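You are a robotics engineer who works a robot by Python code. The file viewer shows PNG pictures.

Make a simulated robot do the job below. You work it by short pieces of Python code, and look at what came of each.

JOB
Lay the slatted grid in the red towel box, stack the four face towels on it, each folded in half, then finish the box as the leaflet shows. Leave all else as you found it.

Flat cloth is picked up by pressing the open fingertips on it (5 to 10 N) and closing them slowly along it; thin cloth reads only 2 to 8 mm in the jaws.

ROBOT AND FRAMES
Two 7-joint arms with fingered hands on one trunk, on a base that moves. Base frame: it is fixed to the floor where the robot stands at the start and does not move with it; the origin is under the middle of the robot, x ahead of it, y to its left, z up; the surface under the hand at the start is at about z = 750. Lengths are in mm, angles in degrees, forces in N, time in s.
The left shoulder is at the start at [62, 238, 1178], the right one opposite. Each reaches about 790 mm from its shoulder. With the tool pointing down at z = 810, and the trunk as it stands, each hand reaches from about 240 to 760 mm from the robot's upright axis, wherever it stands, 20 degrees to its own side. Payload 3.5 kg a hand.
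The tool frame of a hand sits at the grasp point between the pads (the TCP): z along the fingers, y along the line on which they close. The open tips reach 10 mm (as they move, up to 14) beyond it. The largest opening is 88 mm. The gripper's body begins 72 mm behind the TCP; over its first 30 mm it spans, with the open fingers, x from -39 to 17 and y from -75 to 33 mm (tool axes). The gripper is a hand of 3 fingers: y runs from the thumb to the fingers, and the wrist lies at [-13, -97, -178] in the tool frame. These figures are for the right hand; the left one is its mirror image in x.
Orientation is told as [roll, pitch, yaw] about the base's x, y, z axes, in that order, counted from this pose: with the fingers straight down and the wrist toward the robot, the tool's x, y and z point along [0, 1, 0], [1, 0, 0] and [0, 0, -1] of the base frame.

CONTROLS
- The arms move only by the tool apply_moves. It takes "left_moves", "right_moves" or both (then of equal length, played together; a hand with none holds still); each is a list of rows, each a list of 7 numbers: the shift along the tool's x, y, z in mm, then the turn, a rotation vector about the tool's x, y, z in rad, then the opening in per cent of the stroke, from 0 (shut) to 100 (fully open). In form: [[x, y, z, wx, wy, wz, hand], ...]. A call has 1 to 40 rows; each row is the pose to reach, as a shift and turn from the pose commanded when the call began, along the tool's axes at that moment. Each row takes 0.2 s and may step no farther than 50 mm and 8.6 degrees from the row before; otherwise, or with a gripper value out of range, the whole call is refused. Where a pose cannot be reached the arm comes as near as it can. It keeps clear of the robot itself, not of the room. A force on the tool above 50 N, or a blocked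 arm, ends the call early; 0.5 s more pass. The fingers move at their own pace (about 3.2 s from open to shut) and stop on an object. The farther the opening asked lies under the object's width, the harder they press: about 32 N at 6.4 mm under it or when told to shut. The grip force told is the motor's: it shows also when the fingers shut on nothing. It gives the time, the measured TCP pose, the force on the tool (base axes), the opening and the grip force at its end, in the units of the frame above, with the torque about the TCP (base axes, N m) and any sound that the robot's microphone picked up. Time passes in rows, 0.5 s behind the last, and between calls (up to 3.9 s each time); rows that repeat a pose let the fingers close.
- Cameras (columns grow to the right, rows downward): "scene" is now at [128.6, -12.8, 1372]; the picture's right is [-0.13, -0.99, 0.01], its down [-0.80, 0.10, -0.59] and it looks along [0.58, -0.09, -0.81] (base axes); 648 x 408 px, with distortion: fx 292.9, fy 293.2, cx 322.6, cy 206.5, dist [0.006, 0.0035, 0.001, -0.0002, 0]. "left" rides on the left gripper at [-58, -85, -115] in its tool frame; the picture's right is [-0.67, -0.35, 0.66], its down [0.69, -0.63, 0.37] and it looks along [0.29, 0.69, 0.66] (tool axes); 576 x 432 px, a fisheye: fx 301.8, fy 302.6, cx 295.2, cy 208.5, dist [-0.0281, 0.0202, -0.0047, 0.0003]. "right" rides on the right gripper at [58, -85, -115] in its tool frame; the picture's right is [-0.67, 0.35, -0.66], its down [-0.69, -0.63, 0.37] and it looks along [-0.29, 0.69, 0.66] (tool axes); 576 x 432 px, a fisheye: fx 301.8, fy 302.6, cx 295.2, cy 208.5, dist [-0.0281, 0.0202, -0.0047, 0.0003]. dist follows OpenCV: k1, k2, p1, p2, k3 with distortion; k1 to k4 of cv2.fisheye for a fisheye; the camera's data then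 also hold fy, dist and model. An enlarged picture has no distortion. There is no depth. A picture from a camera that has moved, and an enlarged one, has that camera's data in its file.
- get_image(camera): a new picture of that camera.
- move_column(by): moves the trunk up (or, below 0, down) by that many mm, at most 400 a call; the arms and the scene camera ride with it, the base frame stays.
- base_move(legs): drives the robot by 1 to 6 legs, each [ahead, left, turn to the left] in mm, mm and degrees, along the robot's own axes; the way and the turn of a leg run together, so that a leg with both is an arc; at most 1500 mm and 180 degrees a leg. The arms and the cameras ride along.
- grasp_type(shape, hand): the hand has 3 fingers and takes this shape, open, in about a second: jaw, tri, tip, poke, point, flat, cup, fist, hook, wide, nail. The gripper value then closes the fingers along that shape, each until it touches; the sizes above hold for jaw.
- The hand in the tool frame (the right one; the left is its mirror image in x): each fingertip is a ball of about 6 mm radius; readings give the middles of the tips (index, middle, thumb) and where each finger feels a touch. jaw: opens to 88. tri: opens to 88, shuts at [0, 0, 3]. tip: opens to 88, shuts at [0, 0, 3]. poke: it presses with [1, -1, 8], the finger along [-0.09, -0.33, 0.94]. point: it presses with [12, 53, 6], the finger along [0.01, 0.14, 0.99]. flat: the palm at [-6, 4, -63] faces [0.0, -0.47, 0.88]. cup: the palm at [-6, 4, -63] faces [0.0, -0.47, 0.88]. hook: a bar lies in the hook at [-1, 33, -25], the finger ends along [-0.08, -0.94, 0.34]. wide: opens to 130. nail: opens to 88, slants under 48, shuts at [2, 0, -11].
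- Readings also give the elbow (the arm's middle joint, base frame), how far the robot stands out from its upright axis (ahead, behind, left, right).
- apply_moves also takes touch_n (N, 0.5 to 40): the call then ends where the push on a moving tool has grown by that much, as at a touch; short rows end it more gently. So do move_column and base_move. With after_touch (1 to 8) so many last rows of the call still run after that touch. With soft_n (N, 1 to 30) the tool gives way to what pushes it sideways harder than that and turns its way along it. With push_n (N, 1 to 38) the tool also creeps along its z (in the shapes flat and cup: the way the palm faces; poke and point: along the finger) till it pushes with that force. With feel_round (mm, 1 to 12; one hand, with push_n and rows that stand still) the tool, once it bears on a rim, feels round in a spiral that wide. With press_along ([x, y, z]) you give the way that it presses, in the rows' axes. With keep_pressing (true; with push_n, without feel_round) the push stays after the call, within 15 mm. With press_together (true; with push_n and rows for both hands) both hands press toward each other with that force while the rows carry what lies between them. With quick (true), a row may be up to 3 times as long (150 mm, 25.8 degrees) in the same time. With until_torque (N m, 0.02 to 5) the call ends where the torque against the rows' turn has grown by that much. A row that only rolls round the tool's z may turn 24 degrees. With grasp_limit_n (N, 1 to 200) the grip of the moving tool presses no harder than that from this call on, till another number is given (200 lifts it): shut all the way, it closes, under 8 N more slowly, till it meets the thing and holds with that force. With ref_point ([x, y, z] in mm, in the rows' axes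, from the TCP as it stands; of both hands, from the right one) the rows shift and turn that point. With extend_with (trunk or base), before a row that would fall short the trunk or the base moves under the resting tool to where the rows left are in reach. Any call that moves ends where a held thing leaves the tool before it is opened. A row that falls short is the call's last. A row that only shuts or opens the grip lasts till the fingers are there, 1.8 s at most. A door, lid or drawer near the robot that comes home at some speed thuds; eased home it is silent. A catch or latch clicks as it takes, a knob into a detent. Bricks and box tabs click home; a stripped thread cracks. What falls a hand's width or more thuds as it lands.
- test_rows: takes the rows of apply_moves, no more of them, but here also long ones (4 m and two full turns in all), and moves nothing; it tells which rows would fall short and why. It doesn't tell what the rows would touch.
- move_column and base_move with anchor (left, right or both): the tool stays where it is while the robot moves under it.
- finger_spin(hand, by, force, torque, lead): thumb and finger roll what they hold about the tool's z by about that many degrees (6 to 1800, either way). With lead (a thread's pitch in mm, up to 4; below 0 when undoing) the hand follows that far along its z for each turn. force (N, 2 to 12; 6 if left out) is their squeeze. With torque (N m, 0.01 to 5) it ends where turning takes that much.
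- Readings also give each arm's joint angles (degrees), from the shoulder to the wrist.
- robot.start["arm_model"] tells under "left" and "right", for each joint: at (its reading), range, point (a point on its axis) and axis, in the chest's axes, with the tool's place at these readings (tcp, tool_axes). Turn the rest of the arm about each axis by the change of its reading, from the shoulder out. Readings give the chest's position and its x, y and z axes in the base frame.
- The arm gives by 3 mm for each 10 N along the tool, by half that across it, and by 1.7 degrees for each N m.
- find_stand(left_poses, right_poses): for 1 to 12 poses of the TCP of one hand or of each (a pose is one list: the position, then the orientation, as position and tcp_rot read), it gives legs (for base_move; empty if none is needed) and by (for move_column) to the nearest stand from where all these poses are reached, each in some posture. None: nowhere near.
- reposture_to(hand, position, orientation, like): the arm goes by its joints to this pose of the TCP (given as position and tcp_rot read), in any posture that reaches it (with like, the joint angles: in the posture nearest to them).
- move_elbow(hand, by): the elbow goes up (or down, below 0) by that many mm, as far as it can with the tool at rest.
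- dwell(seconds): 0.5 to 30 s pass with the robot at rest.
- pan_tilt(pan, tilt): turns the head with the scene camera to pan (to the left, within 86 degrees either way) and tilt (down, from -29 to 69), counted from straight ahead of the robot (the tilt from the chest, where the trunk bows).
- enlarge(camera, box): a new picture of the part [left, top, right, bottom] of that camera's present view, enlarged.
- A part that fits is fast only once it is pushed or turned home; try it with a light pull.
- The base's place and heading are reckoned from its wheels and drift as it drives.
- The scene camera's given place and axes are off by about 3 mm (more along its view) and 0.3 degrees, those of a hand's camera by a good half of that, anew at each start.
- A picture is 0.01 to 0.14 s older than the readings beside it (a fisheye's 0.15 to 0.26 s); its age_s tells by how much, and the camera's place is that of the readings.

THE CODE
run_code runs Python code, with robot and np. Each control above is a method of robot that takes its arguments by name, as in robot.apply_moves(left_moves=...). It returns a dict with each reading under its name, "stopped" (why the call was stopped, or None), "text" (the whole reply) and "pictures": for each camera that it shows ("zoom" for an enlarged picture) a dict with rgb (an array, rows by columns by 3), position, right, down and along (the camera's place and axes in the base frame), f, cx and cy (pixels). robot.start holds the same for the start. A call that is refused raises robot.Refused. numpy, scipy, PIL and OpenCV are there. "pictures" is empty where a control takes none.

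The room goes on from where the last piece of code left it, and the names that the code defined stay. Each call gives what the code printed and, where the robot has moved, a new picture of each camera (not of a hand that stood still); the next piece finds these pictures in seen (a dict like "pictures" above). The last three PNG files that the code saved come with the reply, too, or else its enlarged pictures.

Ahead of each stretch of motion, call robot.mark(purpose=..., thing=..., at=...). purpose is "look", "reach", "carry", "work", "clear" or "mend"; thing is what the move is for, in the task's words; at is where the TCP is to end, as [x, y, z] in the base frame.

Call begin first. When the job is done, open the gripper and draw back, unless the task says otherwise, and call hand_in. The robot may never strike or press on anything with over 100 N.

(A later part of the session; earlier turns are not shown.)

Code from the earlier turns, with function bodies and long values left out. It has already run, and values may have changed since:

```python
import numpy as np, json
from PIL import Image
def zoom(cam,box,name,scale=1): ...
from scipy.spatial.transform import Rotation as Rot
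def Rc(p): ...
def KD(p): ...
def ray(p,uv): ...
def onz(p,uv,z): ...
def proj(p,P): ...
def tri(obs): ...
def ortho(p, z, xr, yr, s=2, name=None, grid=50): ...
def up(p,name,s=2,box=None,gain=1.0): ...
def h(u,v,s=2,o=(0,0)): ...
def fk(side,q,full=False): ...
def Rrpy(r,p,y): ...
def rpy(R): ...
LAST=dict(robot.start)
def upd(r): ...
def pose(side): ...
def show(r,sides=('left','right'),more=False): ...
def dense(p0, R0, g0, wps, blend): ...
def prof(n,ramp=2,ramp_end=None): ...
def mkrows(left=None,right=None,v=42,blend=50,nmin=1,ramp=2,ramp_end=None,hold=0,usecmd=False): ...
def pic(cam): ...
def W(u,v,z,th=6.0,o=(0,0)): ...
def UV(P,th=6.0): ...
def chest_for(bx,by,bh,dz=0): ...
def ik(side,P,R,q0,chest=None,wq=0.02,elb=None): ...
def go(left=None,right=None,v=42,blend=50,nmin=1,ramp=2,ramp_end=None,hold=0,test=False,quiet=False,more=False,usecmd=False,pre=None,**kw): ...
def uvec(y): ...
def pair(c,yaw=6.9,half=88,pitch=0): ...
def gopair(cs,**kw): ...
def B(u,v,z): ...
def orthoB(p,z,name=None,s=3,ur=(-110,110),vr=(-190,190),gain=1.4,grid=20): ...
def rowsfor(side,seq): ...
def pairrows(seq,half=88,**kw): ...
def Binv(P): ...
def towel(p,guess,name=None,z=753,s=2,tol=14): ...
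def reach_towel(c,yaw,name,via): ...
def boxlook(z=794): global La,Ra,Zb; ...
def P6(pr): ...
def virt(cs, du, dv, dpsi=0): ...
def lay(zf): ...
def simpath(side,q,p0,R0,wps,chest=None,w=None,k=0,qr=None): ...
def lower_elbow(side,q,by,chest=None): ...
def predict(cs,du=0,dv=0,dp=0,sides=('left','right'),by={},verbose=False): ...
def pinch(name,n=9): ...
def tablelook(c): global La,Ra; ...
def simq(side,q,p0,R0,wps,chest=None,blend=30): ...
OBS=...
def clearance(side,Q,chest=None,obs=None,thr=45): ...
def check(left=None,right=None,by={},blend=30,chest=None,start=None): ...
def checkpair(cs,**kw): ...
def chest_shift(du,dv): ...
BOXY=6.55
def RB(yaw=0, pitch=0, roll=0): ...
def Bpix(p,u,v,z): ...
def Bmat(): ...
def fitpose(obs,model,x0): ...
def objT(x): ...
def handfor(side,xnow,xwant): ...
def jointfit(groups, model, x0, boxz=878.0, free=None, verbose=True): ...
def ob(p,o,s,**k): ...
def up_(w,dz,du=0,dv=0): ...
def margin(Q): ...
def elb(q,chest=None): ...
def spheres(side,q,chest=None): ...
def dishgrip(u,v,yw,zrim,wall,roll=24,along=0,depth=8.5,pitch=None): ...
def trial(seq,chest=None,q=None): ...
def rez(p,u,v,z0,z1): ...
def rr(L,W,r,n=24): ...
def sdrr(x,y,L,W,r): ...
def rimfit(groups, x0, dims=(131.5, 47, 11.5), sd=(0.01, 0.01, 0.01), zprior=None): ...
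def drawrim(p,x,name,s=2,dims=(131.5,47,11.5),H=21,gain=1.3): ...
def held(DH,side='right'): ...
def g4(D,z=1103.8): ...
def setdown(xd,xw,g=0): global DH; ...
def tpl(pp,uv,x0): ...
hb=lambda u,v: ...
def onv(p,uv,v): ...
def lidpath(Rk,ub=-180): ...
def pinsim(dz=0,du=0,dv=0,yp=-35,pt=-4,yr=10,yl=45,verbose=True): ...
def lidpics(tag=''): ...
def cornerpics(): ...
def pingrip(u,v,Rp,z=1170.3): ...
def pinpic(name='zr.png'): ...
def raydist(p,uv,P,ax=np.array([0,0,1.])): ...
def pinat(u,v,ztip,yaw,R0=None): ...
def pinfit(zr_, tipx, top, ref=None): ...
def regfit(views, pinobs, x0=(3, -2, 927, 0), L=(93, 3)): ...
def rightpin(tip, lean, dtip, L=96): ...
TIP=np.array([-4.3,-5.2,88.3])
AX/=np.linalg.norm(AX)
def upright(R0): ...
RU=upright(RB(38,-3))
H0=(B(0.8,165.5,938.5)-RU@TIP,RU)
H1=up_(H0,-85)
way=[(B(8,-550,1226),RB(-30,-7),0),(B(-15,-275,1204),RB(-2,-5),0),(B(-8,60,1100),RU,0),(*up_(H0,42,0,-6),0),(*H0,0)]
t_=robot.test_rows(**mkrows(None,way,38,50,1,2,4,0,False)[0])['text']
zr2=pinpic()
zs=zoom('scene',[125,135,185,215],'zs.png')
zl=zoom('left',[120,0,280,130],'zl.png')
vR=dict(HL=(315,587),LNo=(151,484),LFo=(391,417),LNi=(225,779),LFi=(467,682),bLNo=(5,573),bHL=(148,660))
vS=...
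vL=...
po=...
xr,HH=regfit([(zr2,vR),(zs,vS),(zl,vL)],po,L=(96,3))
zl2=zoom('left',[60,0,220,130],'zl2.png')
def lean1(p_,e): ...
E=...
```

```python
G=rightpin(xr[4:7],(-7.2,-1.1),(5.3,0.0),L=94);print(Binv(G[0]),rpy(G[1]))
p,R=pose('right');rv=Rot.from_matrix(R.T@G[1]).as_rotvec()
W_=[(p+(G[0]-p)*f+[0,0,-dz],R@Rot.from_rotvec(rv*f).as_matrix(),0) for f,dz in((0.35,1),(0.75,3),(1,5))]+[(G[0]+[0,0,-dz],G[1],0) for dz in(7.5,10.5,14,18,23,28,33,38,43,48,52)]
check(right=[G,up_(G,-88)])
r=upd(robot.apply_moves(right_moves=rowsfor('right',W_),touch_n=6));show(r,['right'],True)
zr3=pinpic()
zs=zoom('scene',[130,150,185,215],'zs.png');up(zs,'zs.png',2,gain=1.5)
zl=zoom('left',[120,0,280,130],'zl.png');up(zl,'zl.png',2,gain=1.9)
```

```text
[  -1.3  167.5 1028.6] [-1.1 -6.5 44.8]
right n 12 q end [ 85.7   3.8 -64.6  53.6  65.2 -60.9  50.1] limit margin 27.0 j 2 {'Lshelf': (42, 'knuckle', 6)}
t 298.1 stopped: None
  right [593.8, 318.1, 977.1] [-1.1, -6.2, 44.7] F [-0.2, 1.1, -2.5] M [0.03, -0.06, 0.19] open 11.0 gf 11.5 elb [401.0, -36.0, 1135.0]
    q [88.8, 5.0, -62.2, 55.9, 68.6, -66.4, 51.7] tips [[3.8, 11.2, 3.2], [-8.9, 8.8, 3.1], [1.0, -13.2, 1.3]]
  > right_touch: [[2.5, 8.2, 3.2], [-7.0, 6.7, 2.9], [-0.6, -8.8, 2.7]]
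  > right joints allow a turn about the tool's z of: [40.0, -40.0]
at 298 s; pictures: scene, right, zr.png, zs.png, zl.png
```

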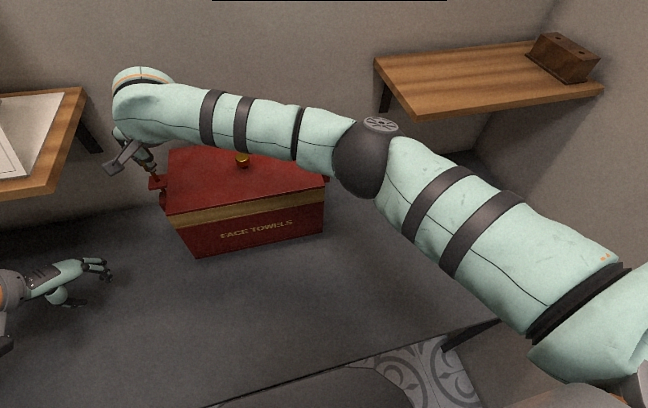

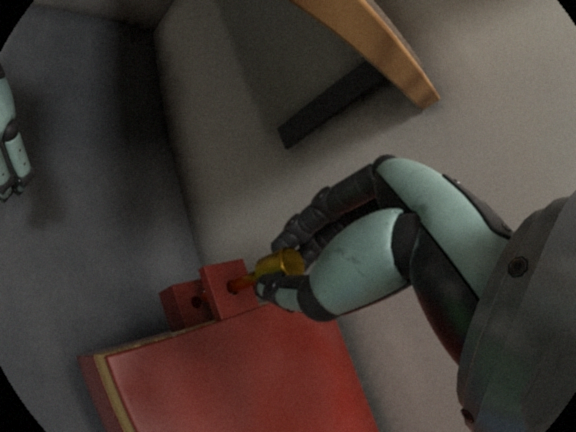

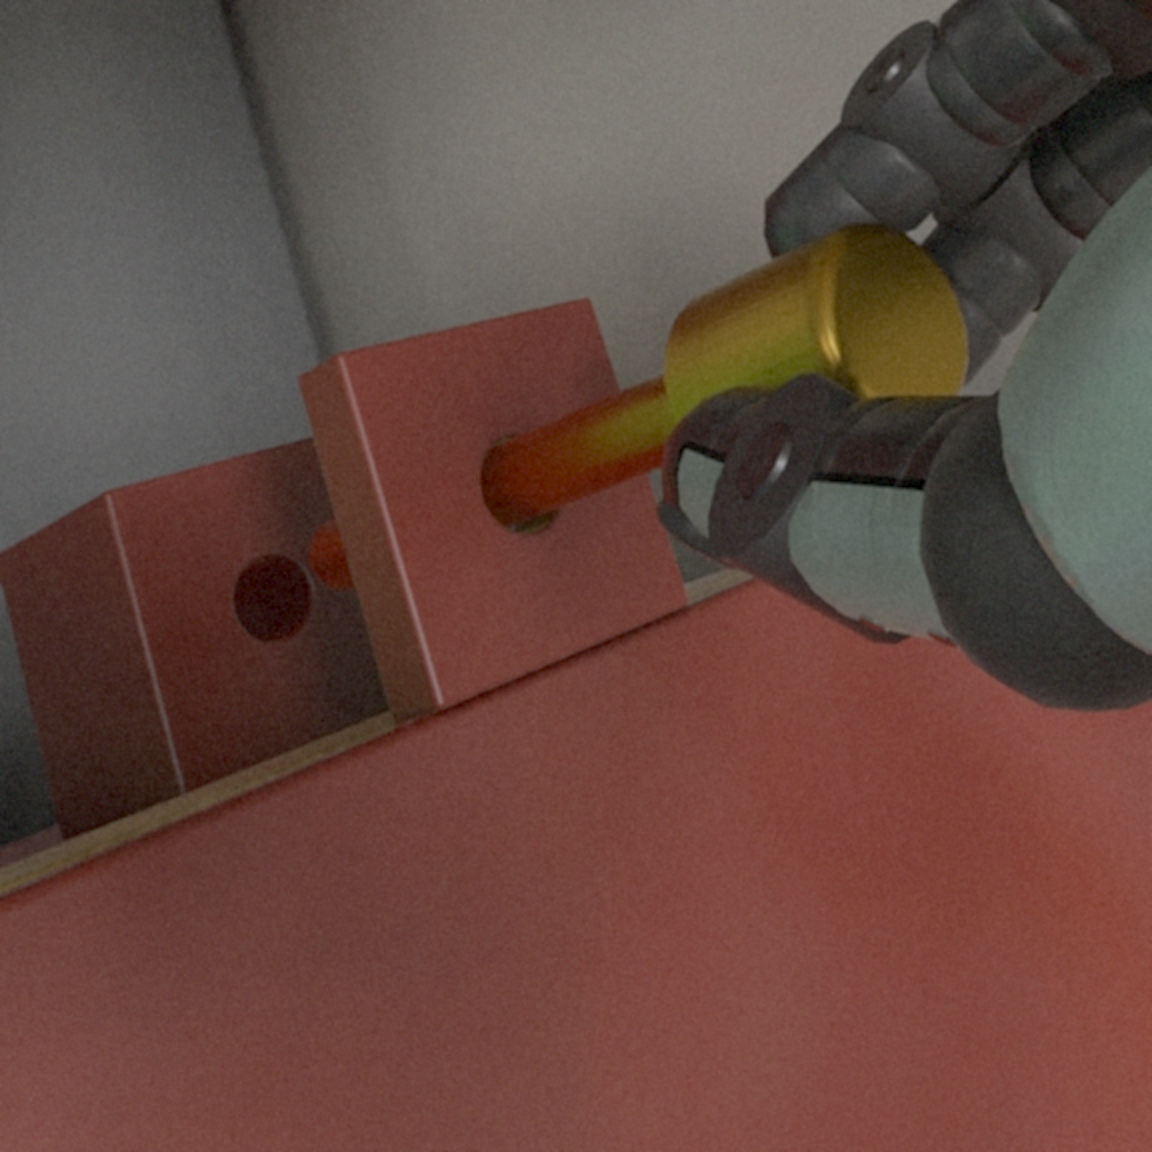

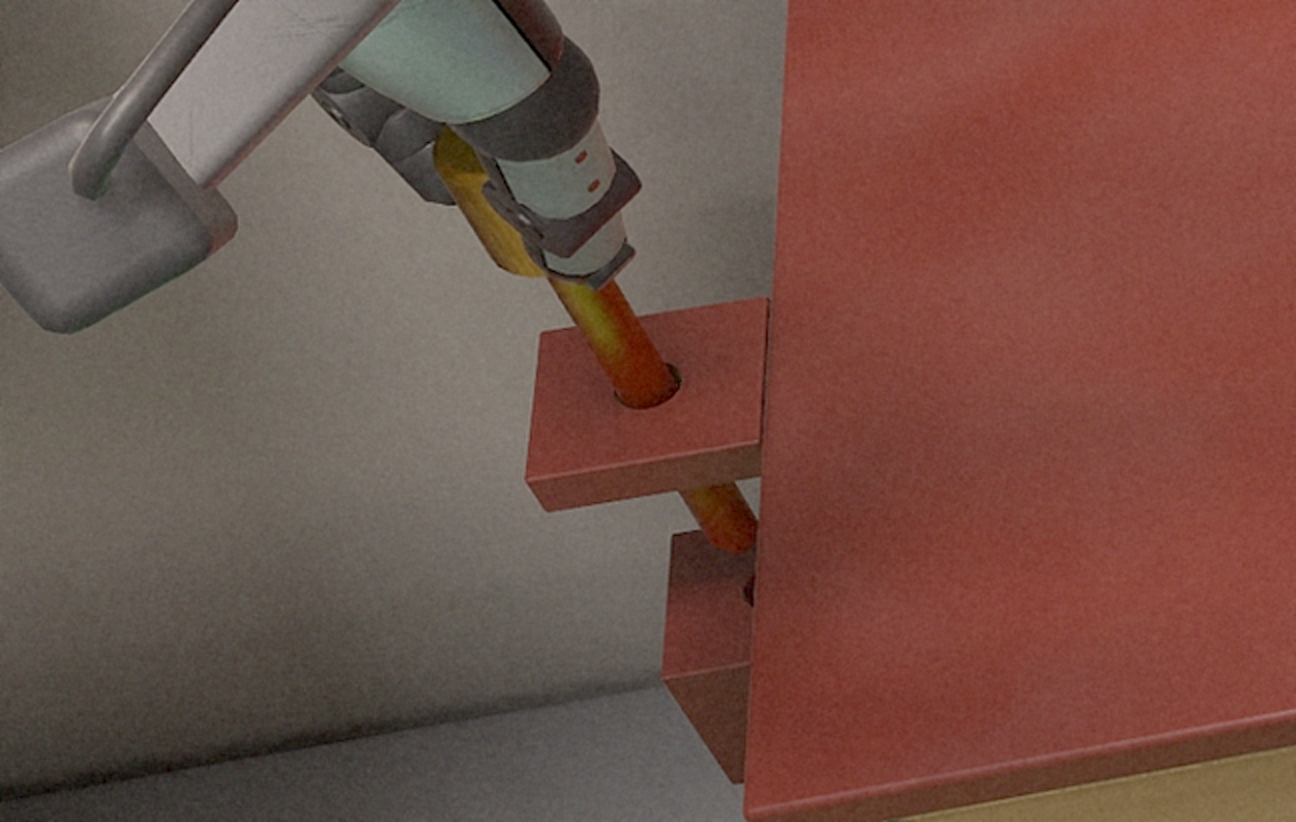

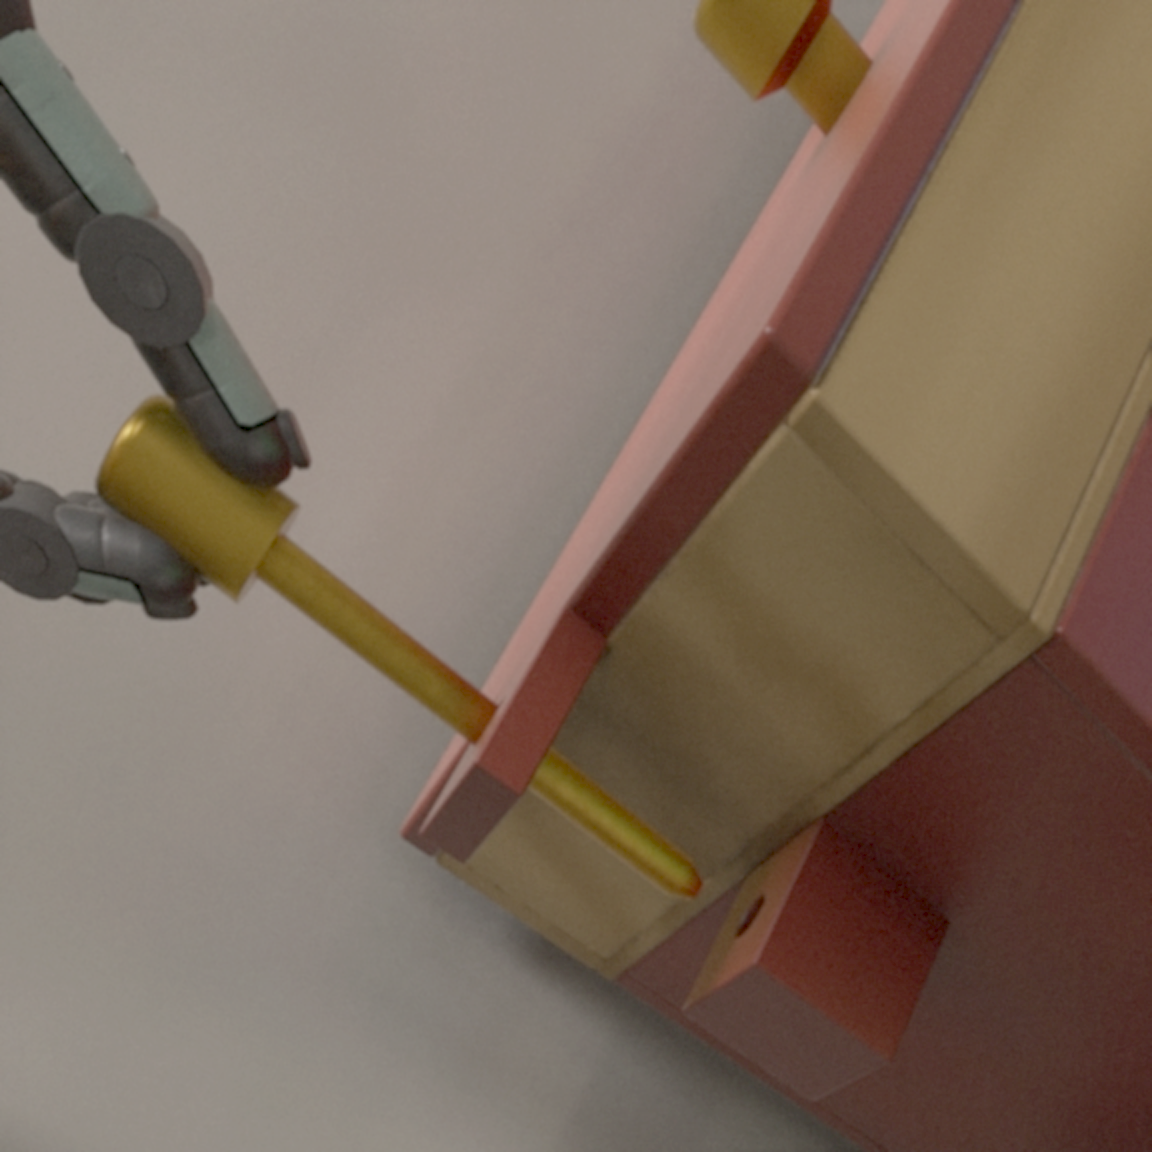

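```python
p,R=pose('right')
print(p,R,Binv(p))
pinpic()
```

```text
[593.8 318.1 977.1] [[-0.7  0.7  0.1]
 [ 0.7  0.7  0.1]
 [-0.   0.1 -1. ]] [ -1.7 168.2 977.1]
at 298 s; pictures: zr.png
```

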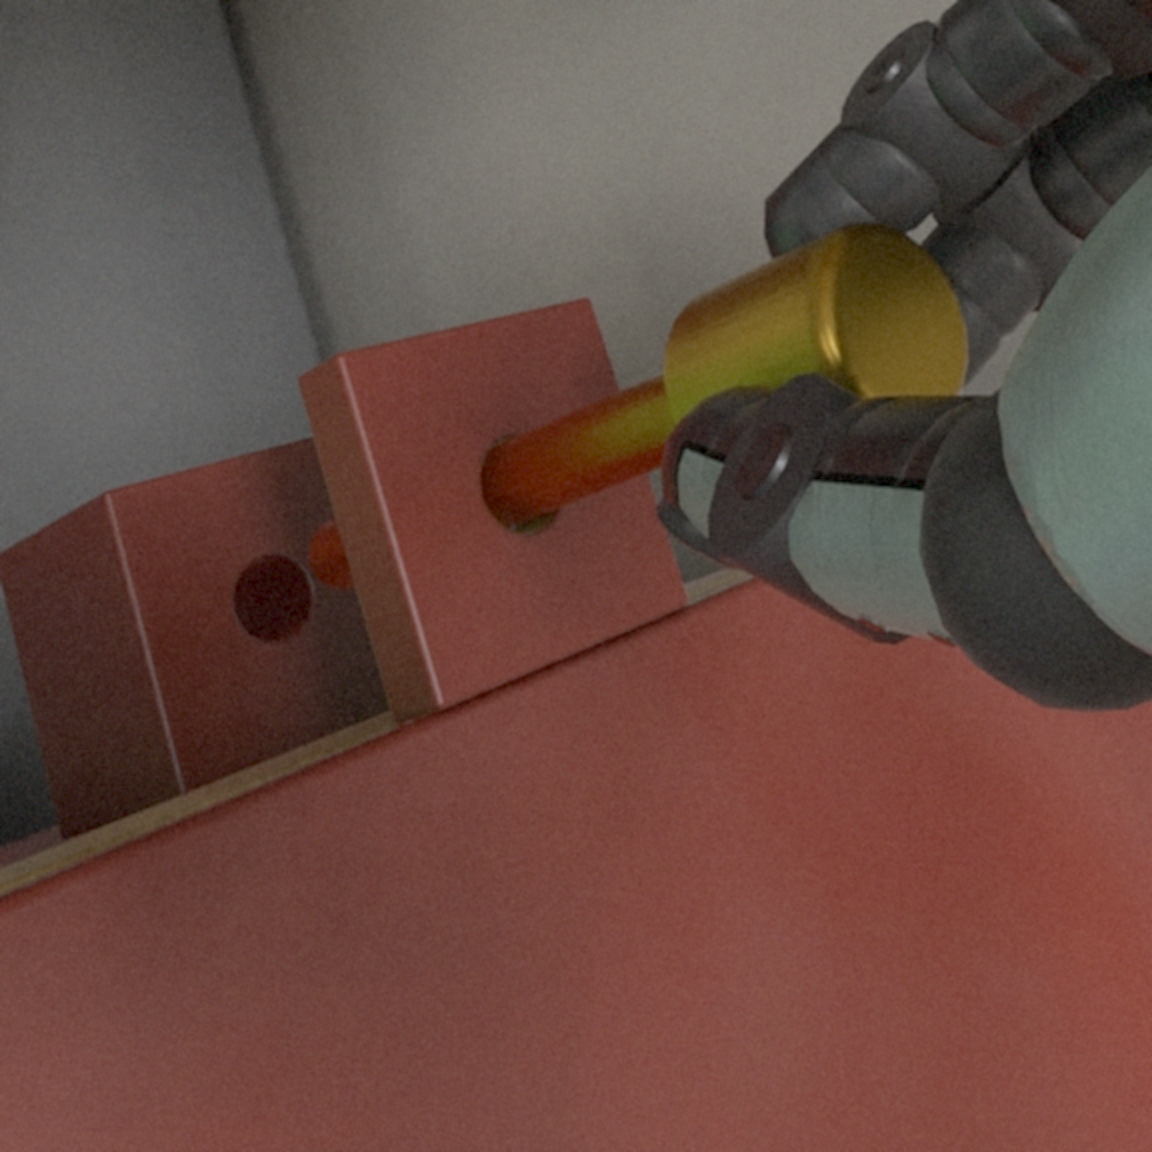

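```python
p,R=pose('right')
d=Bmat()@np.array([-0.6,-1.0,0])
robot.mark(purpose='work',thing='second brass pin',at=(p+d+[0,0,-35]).round(1).tolist())
seq=[(p+d*min(1,dz/6)+[0,0,-dz],R,0) for dz in (3,7,11,16,21,26,30,33,35,37,39)]
r=upd(robot.apply_moves(right_moves=rowsfor('right',seq),touch_n=6))
show(r,['right'])
print(r['stopped'],Binv(pose('right')[0]))
pinpic()
zoom('left',[120,0,280,130],'zl.png')
zoom('scene',[130,150,185,215],'zs.png');
```

```text
t 301.0 stopped: stopped in row 11 (right hand): the force on the tool changed by as much as was asked; the commanded pose now lies on the row's line, as far along as the tool got
  right [593.2, 316.8, 941.9] [-1.1, -6.2, 44.7] F [0.4, 2.2, -1.6] M [0.09, -0.03, 0.25] open 13.2 gf 12.3 elb [397.0, -36.0, 1116.0]
  > right_touch: [[3.5, 9.1, 3.2], [-5.9, 7.3, 3.0], [0.5, -8.2, 2.1]]
  > right joints allow a turn about the tool's z of: [40.0, -40.0]
  > stopped in row 11 (right hand): the force on the tool changed by as much as was asked; the commanded pose now lies on the row's line, as far along as the tool got
stopped in row 11 (right hand): the force on the tool changed by as much as was asked; the commanded pose now lies on the row's line, as far along as the tool got [ -2.5 167.  941.9]
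at 301 s; pictures: scene, right, zr.png, zl.png, zs.png
```

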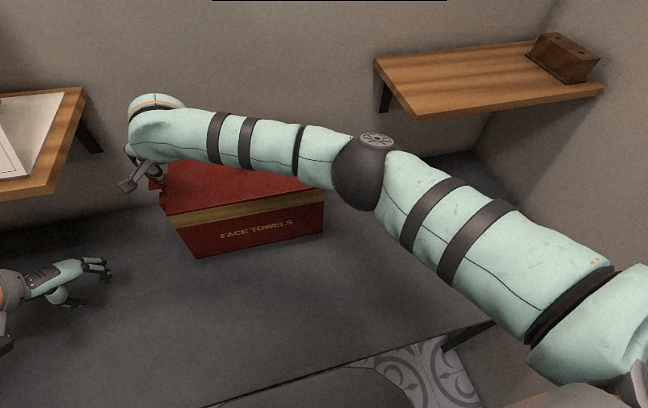

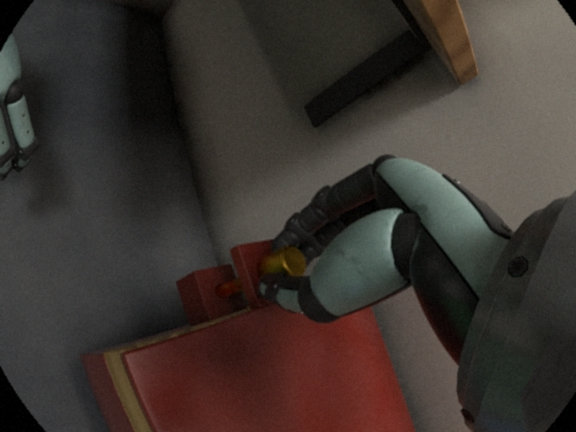

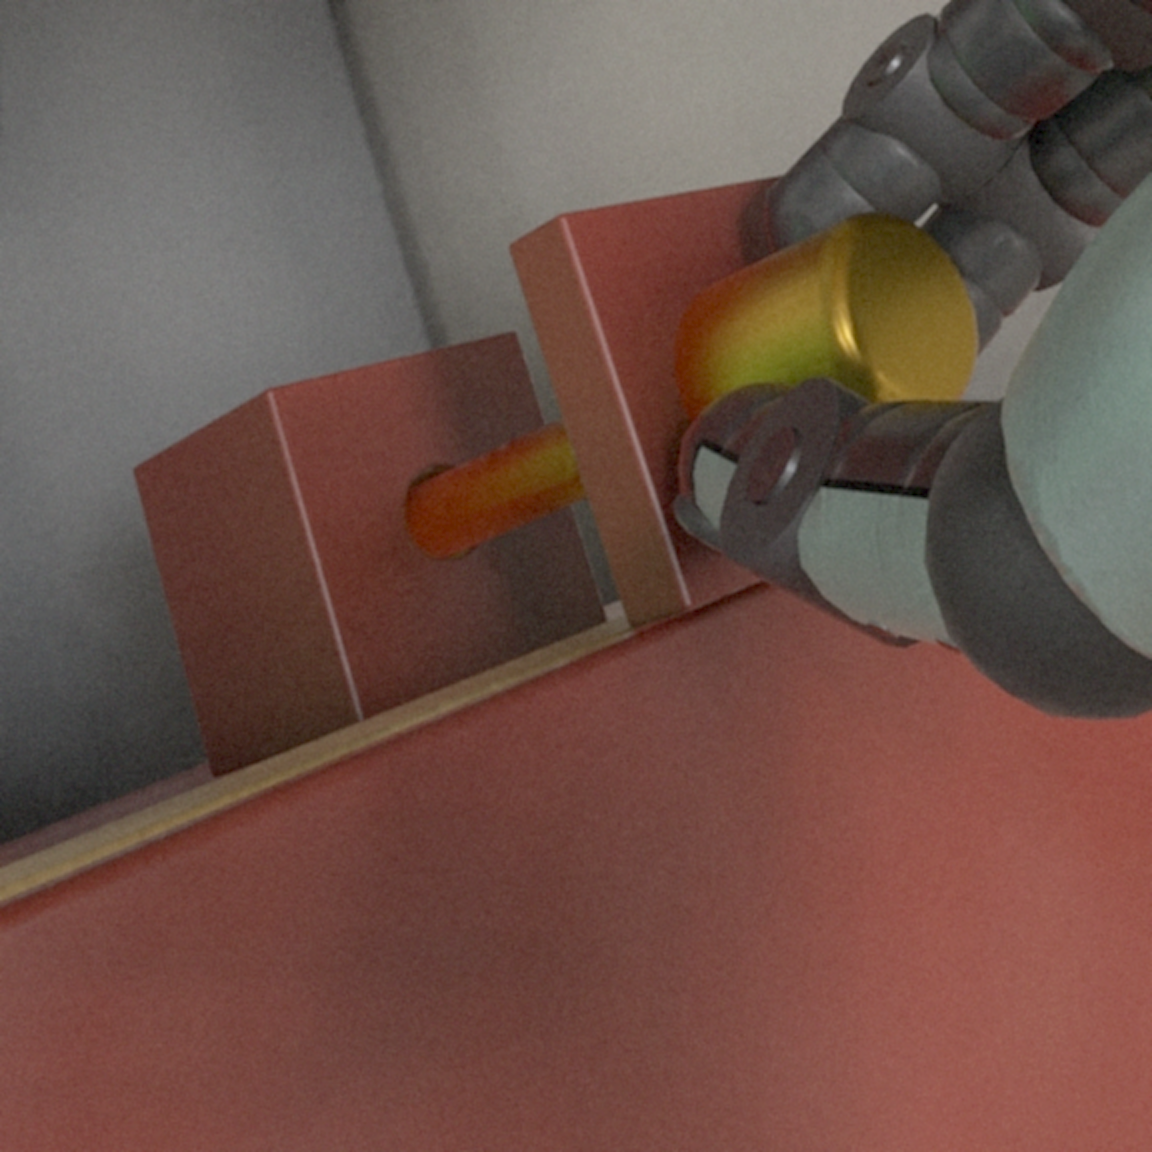

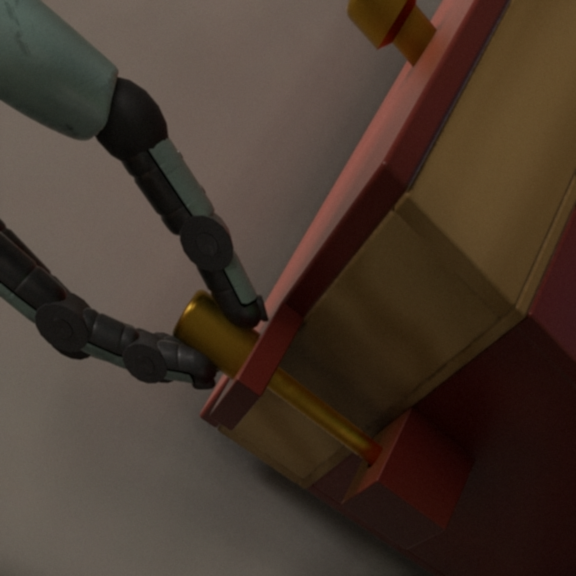

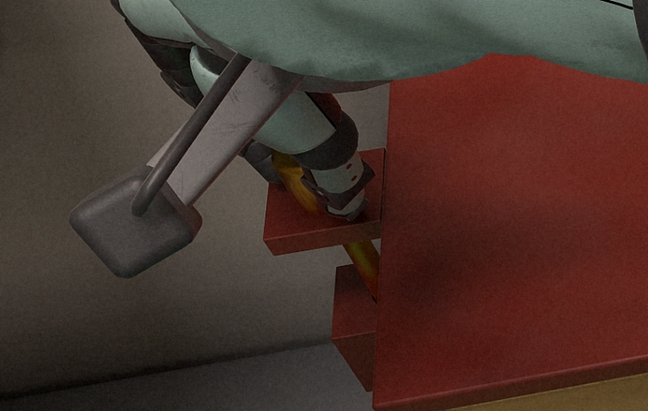

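```python
p,R=pose('right')
print(BOXY, pose('left'), LAST['right_joints'] if 'right_joints' in LAST else [k for k in LAST])
path=[(p+[0,0,60],R,36),(B(-100,60,1015),RB(35,-3,0),45),(B(-190,-160,990),RB(15,0,0),60)]
go(right=path,pre={'right':[36,36,36]},v=36,test=True)
```

```text
6.55 (array([426.4, 437.8, 831.1]), array([[ 0.6,  0.8,  0.1],
       [ 0.8, -0.6, -0. ],
       [-0. ,  0.1, -1. ]])) ['stopped', 'text', 'time_s', 'left_position', 'left_tcp_rot', 'left_wrist_force', 'left_moment', 'left_opening', 'left_grasp_force', 'left_shape', 'left_fingertips', 'left_joint angles', 'left_elbow', 'right_position', 'right_tcp_rot', 'right_wrist_force', 'right_moment', 'right_opening', 'right_grasp_force', 'right_shape', 'right_fingertips', 'right_joint angles', 'right_elbow', 'trunk travel left (down, up)', 'robot x, y, heading', 'stands out', 'chest position', 'chest axes', 'head pan, tilt', 'pictures', 'arm_model', "left joints allow a turn about the tool's z of", "right joints allow a turn about the tool's z of", 'right_touch', 'left_mean force', 'right_mean force', 'stopped in row 2 (right hand)', 'left_touch', 'stopped in row 7 (right hand)', 'stopped in row 5 (right hand)', 'stopped in row 11 (right hand)']
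17 rows: every row is in reach
right fingertips at the last pose, as now bent (base frame): [[454.0, -21.0, 985.0], [458.0, -34.0, 985.0], [433.0, -34.0, 986.0]]
at 301 s; pictures: scene
```

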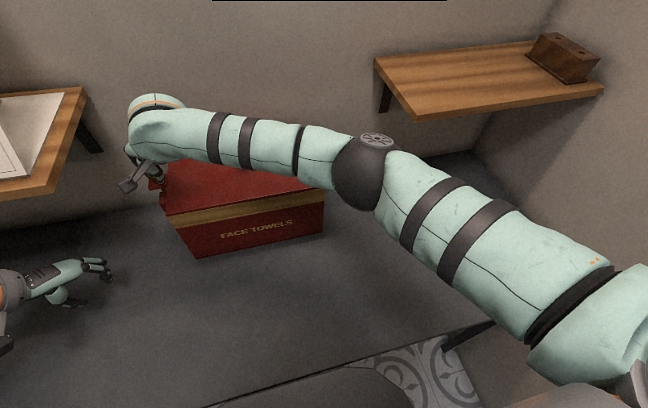

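```python
for path in ([(p+[0,0,60],R,36),(B(-100,60,1015),RB(35,-3,0),45),(B(-190,-160,990),RB(15,0,0),60)],
             [(p+[0,0,55],R,36),(B(-80,80,1005),RB(35,-4,0),45),(B(-190,-180,985),RB(20,-4,0),70)],
             [(p+[0,0,55],R,36),(B(-80,80,1005),RB(35,-4,0),45),(B(-200,-220,975),RB(25,-6,0),70)]):
    check(right=path)
```

```text
right n 45 q end [ 66.6  69.8 -57.5 142.2  80.2 -95.5 102.4] limit margin 2.0 j 4 {'Lshelf': (43, 'knuckle', 4)}
right n 46 q end [ 58.   76.3 -52.8 144.2  71.6 -83.6  90.6] limit margin -0.0 j 4 {'Lshelf': (44, 'knuckle', 4)}
right n 50 q end [ 46.4  88.8 -47.5 145.3  64.6 -63.2  75.4] limit margin -1.0 j 4 {'Lshelf': (44, 'knuckle', 4)}
at 301 s; pictures: none, as the robot has not moved
```

```python
for end in [(B(-190,-190,930),RB(20,-8,0)),(B(-200,-230,900),RB(20,-8,0)),(B(-170,-200,960),RB(20,-4,0)),(B(-160,-170,990),RB(20,0,0)),(B(-210,-200,900),RB(15,-4,0))]:
    path=[(p+[0,0,55],R,36),(B(-110,40,1005),RB(33,-5,0),45),(*end,70)]
    print(Binv(end[0]).round()); check(right=path)
print(OBS)
```

```text
[-190. -190.  930.]
right n 48 q end [ 46.7  75.6 -56.8 143.2  50.1 -75.   89.9] limit margin 1.0 j 4 {'Lshelf': (44, 'knuckle', 4)}
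[-200. -230.  900.]
right n 53 q end [ 37.3  82.8 -56.2 141.7  39.6 -61.6  85.6] limit margin 2.0 j 4 {'Lshelf': (44, 'knuckle', 4)}
[-170. -200.  960.]
right n 48 q end [ 52.8  77.6 -52.9 139.2  66.  -75.4  83. ] limit margin 5.0 j 4 {'Lshelf': (44, 'knuckle', 4)}
[-160. -170.  990.]
right n 44 q end [ 63.5  71.  -53.8 135.4  80.  -86.5  86.5] limit margin 9.0 j 4 {'Lshelf': (44, 'knuckle', 4)}
[-210. -200.  900.]
right n 50 q end [ 45.1  74.5 -61.4 143.9  48.3 -80.4  97.2] limit margin 0.0 j 4 {'Lshelf': (44, 'knuckle', 4)}
{'Lshelf': ((-130, 234, 1057), (110, 720, 1079)), 'leaflet': ((-115, 252, 1079), (110, 720, 1400)), 'Rshelf': ((-93, -700, 1056), (110, -295, 1080)), 'Lwall': ((-900, 680, 0), (110, 900, 2000)), 'Rwall': ((-900, -900, 0), (110, -692, 2000)), 'back': ((100, -900, 0), (300, 900, 2000)), 'table': ((-384, -900, 720), (110, 900, 750)), 'block': ((-72, -668, 1080), (42, -621, 1126)), 'bracketL': ((-97, 271, 1046), (110, 300, 1058))}
at 301 s; pictures: none, as the robot has not moved
```

```python
p,R=pose('right')
path=[(p+[0,0,60],R,36),(B(-110,40,1005),RB(33,-5,0),45),(B(-170,-200,975),RB(20,-3,0),80)]
robot.mark(purpose='clear',thing='second brass pin',at=path[-1][0].round(1).tolist())
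r=go(right=path,pre={'right':[36,36,36]},v=36,ramp=3,ramp_end=2,blend=30)
print(r['text'][:1500])
zoom('scene',[130,110,370,270],'zs.png',1.6)
zoom('left',[100,0,300,150],'zl.png');
```

```text
t 306.7 stopped: None
  right [469.1, -67.1, 973.1] [0.0, -3.2, 26.7] F [-0.8, 0.9, -2.5] M [0.11, -0.17, 0.12] open 72.0 gf 0.0 elb [299.0, -404.0, 1158.0]
  > right joints allow a turn about the tool's z of: [50.0, -160.0]
time_s: 306.7
left_position: [426.5, 437.0, 831.3]
left_tcp_rot: [-0.1, -4.0, -36.5]
left_wrist_force: [-0.3, -0.1, -0.5]
left_moment: [0.0, 0.04, 0.02]
left_opening: 36.2
left_grasp_force: 0.0
left_shape: jaw
left_fingertips: [[-5.8, 24.3, 3.2], [9.1, 24.4, 3.2], [-0.3, -25.5, 1.9]]
left_joint angles: [19.7, 79.3, -37.3, 109.9, 92.5, -35.8, -8.6]
left_elbow: [94.0, 609.0, 1106.0]
right_position: [469.1, -67.1, 973.1]
right_tcp_rot: [0.0, -3.2, 26.7]
right_wrist_force: [-0.8, 0.9, -2.5]
right_moment: [0.11, -0.17, 0.12]
right_opening: 72.0
right_grasp_force: 0.0
right_shape: jaw
right_fingertips: [[4.7, 41.2, 2.5], [-9.0, 41.2, 3.4], [-0.8, -42.1, 2.5]]
right_joint angles: [55.5, 77.7, -52.0, 139.5, 70.9, -78.0, 83.3]
right_elbow: [299.0, -404.0, 1158.0]
right joints allow a turn about the tool's z of: [50.0, -160.0]
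trunk travel left (down, up): [-249.0, 205.0]
robot x, y, heading: [40.4, 69.6, 6.6]
stands out: [480.0, 260.0, 600.0, 560.0]
chest position: [42.3, 72.2, 1173.9]
chest axes: [[0.9872, 0.1119, -0.1138], [-0.1127, 0.9936, -0.0004], [0.113, 0.0132, 0.9935]]
head pan, tilt: [-15.1, 46.9]
at 307 s; pictures: scene, right, zs.png, zl.png
```

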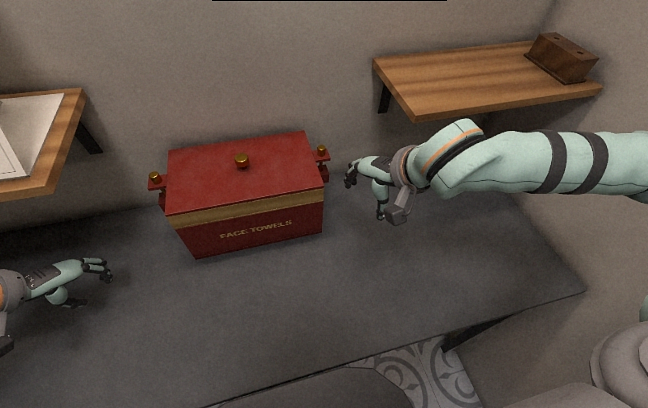

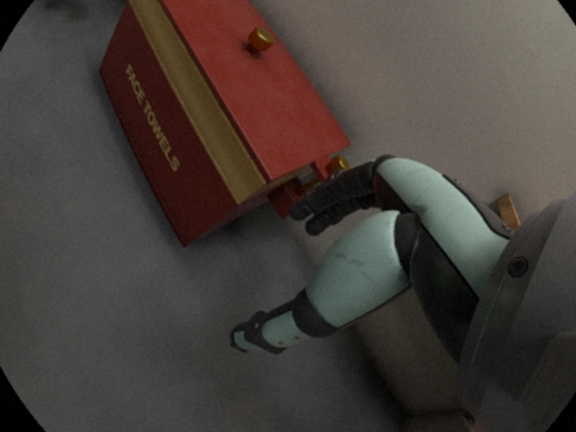

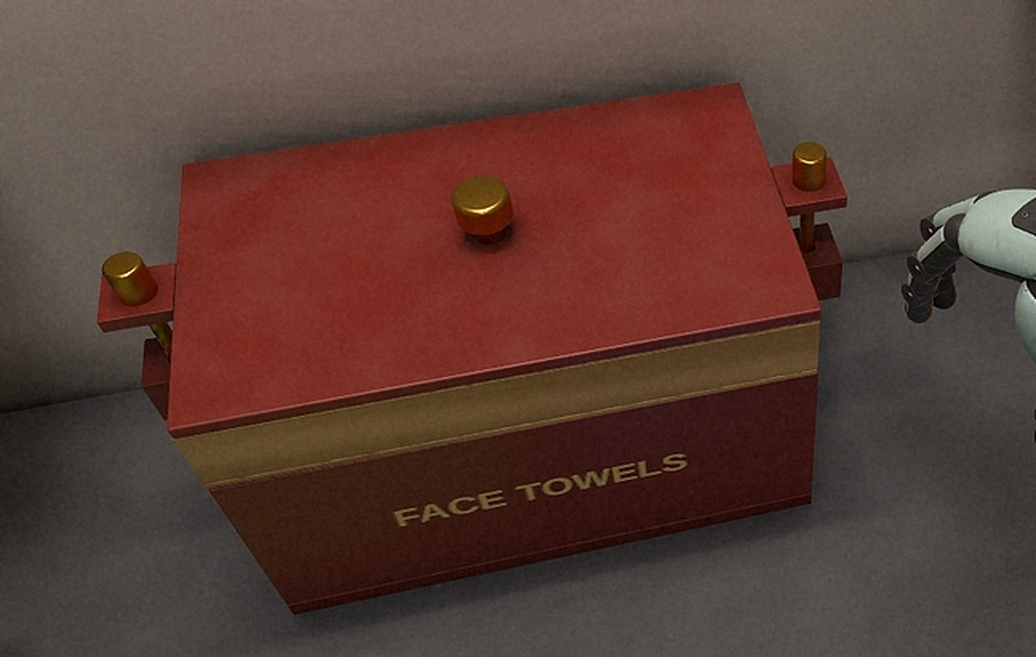

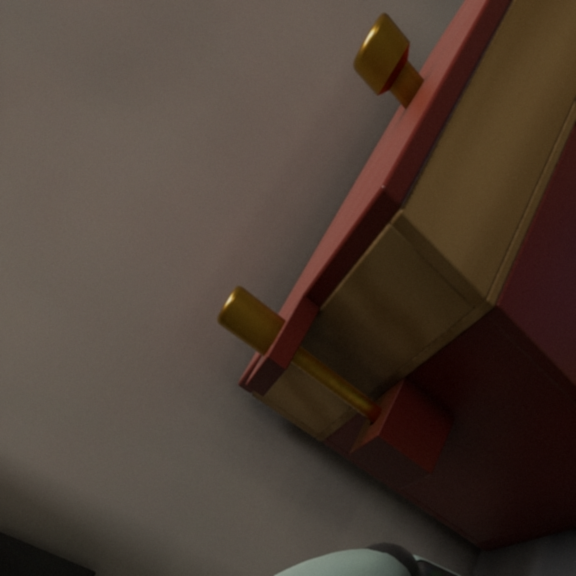

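```python
import os,glob
a=robot.enlarge(camera='scene',box=[135,160,185,220])['pictures']['zoom']['rgb']
b=robot.enlarge(camera='scene',box=[297,133,347,193])['pictures']['zoom']['rgb']
c=robot.enlarge(camera='right',box=[255,140,365,230])['pictures']['zoom']['rgb']
H=500
ims=[Image.fromarray(np.clip(x*1.4,0,255).astype(np.uint8)) for x in (a,b,c)]
ims=[i.resize((int(i.width*H/i.height),H),Image.LANCZOS) for i in ims]
Image.fromarray(np.hstack([np.array(i) for i in ims])).save('final_pins.png')
s0=robot.start['pictures']['scene']['rgb'] if 'pictures' in robot.start else robot.start['scene']['rgb']
s1=robot.get_image(camera='scene')['pictures']['scene']['rgb']
Image.fromarray(np.hstack([s0,s1])).save('final_cmp.png')
print(sorted(glob.glob('*.png'),key=os.path.getmtime)[:40], os.getcwd())
```

```text
['s.png', 'z.png', 'o2.png', 'r.png', 'zk.png', 'zl1.png', 'pb.png', 'zb.png', 'zbl.png', 'l.png', 'a.png', 'b.png', 'c.png', 'lid3.png', 's1.png', 's2.png', 'r2.png', 'o1.png', 'zq.png', 'zr1.png', 'zp.png', 'zl2.png', 'zr.png', 'zs.png', 'zl.png', 'final_pins.png', 'final_cmp.png'] /workdir/runs/start0
at 307 s; pictures: final_cmp.png
```

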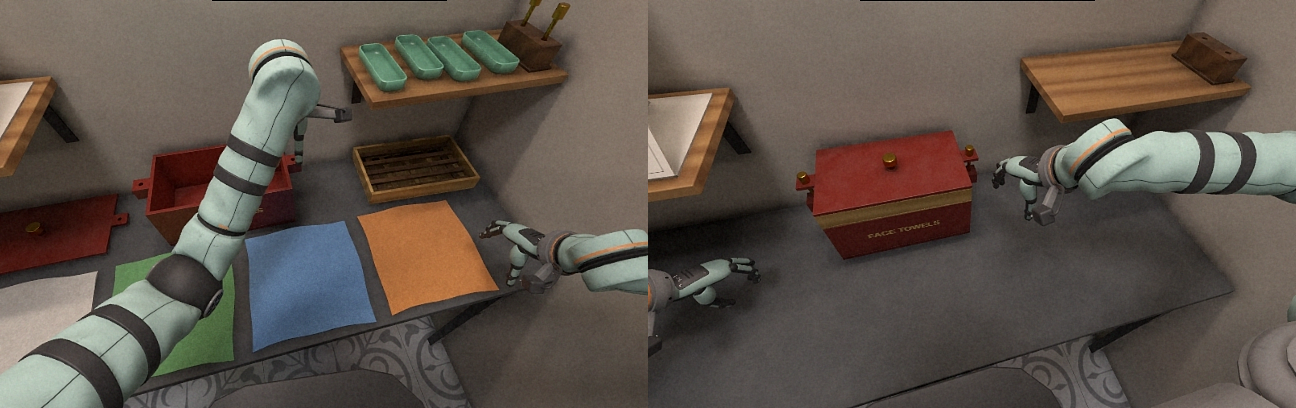

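View /workdir/runs/start0/final_pins.png

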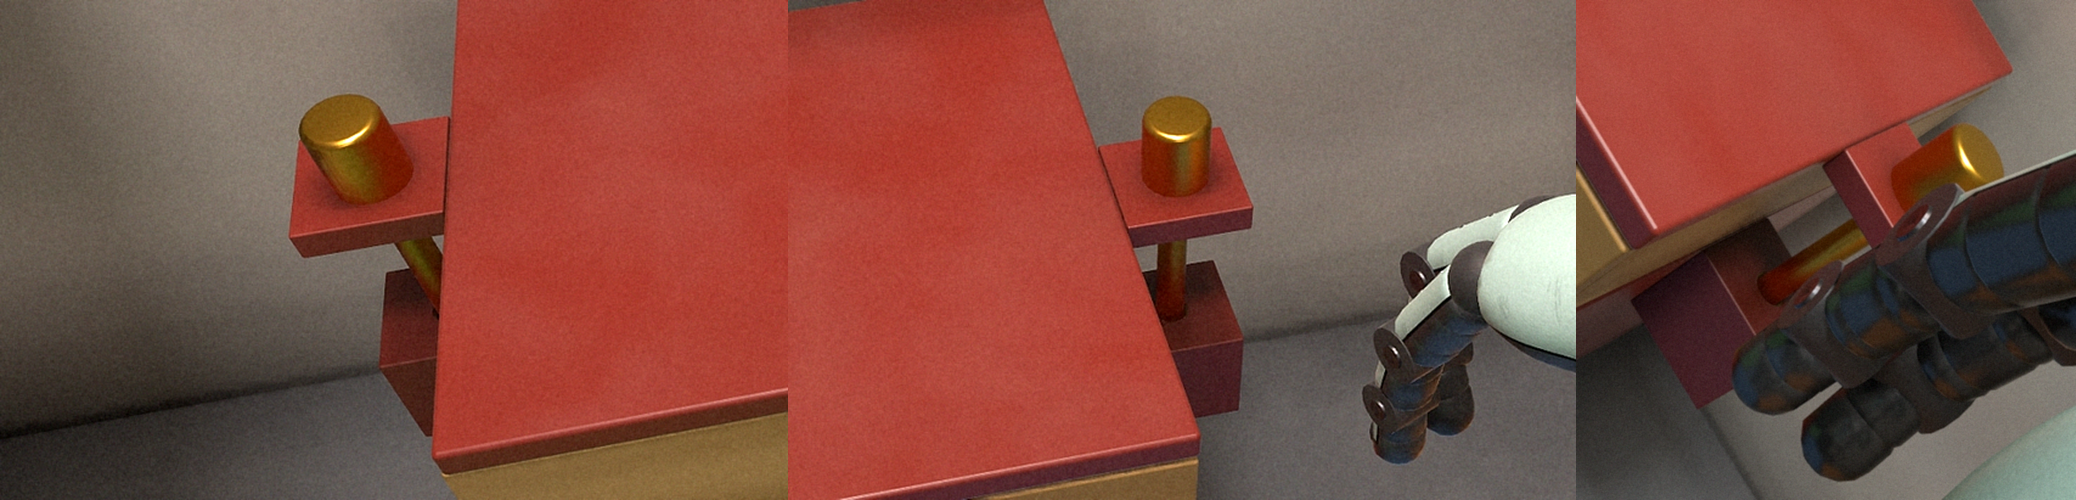

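Request:
hand_in()

```text
Handed in.
```

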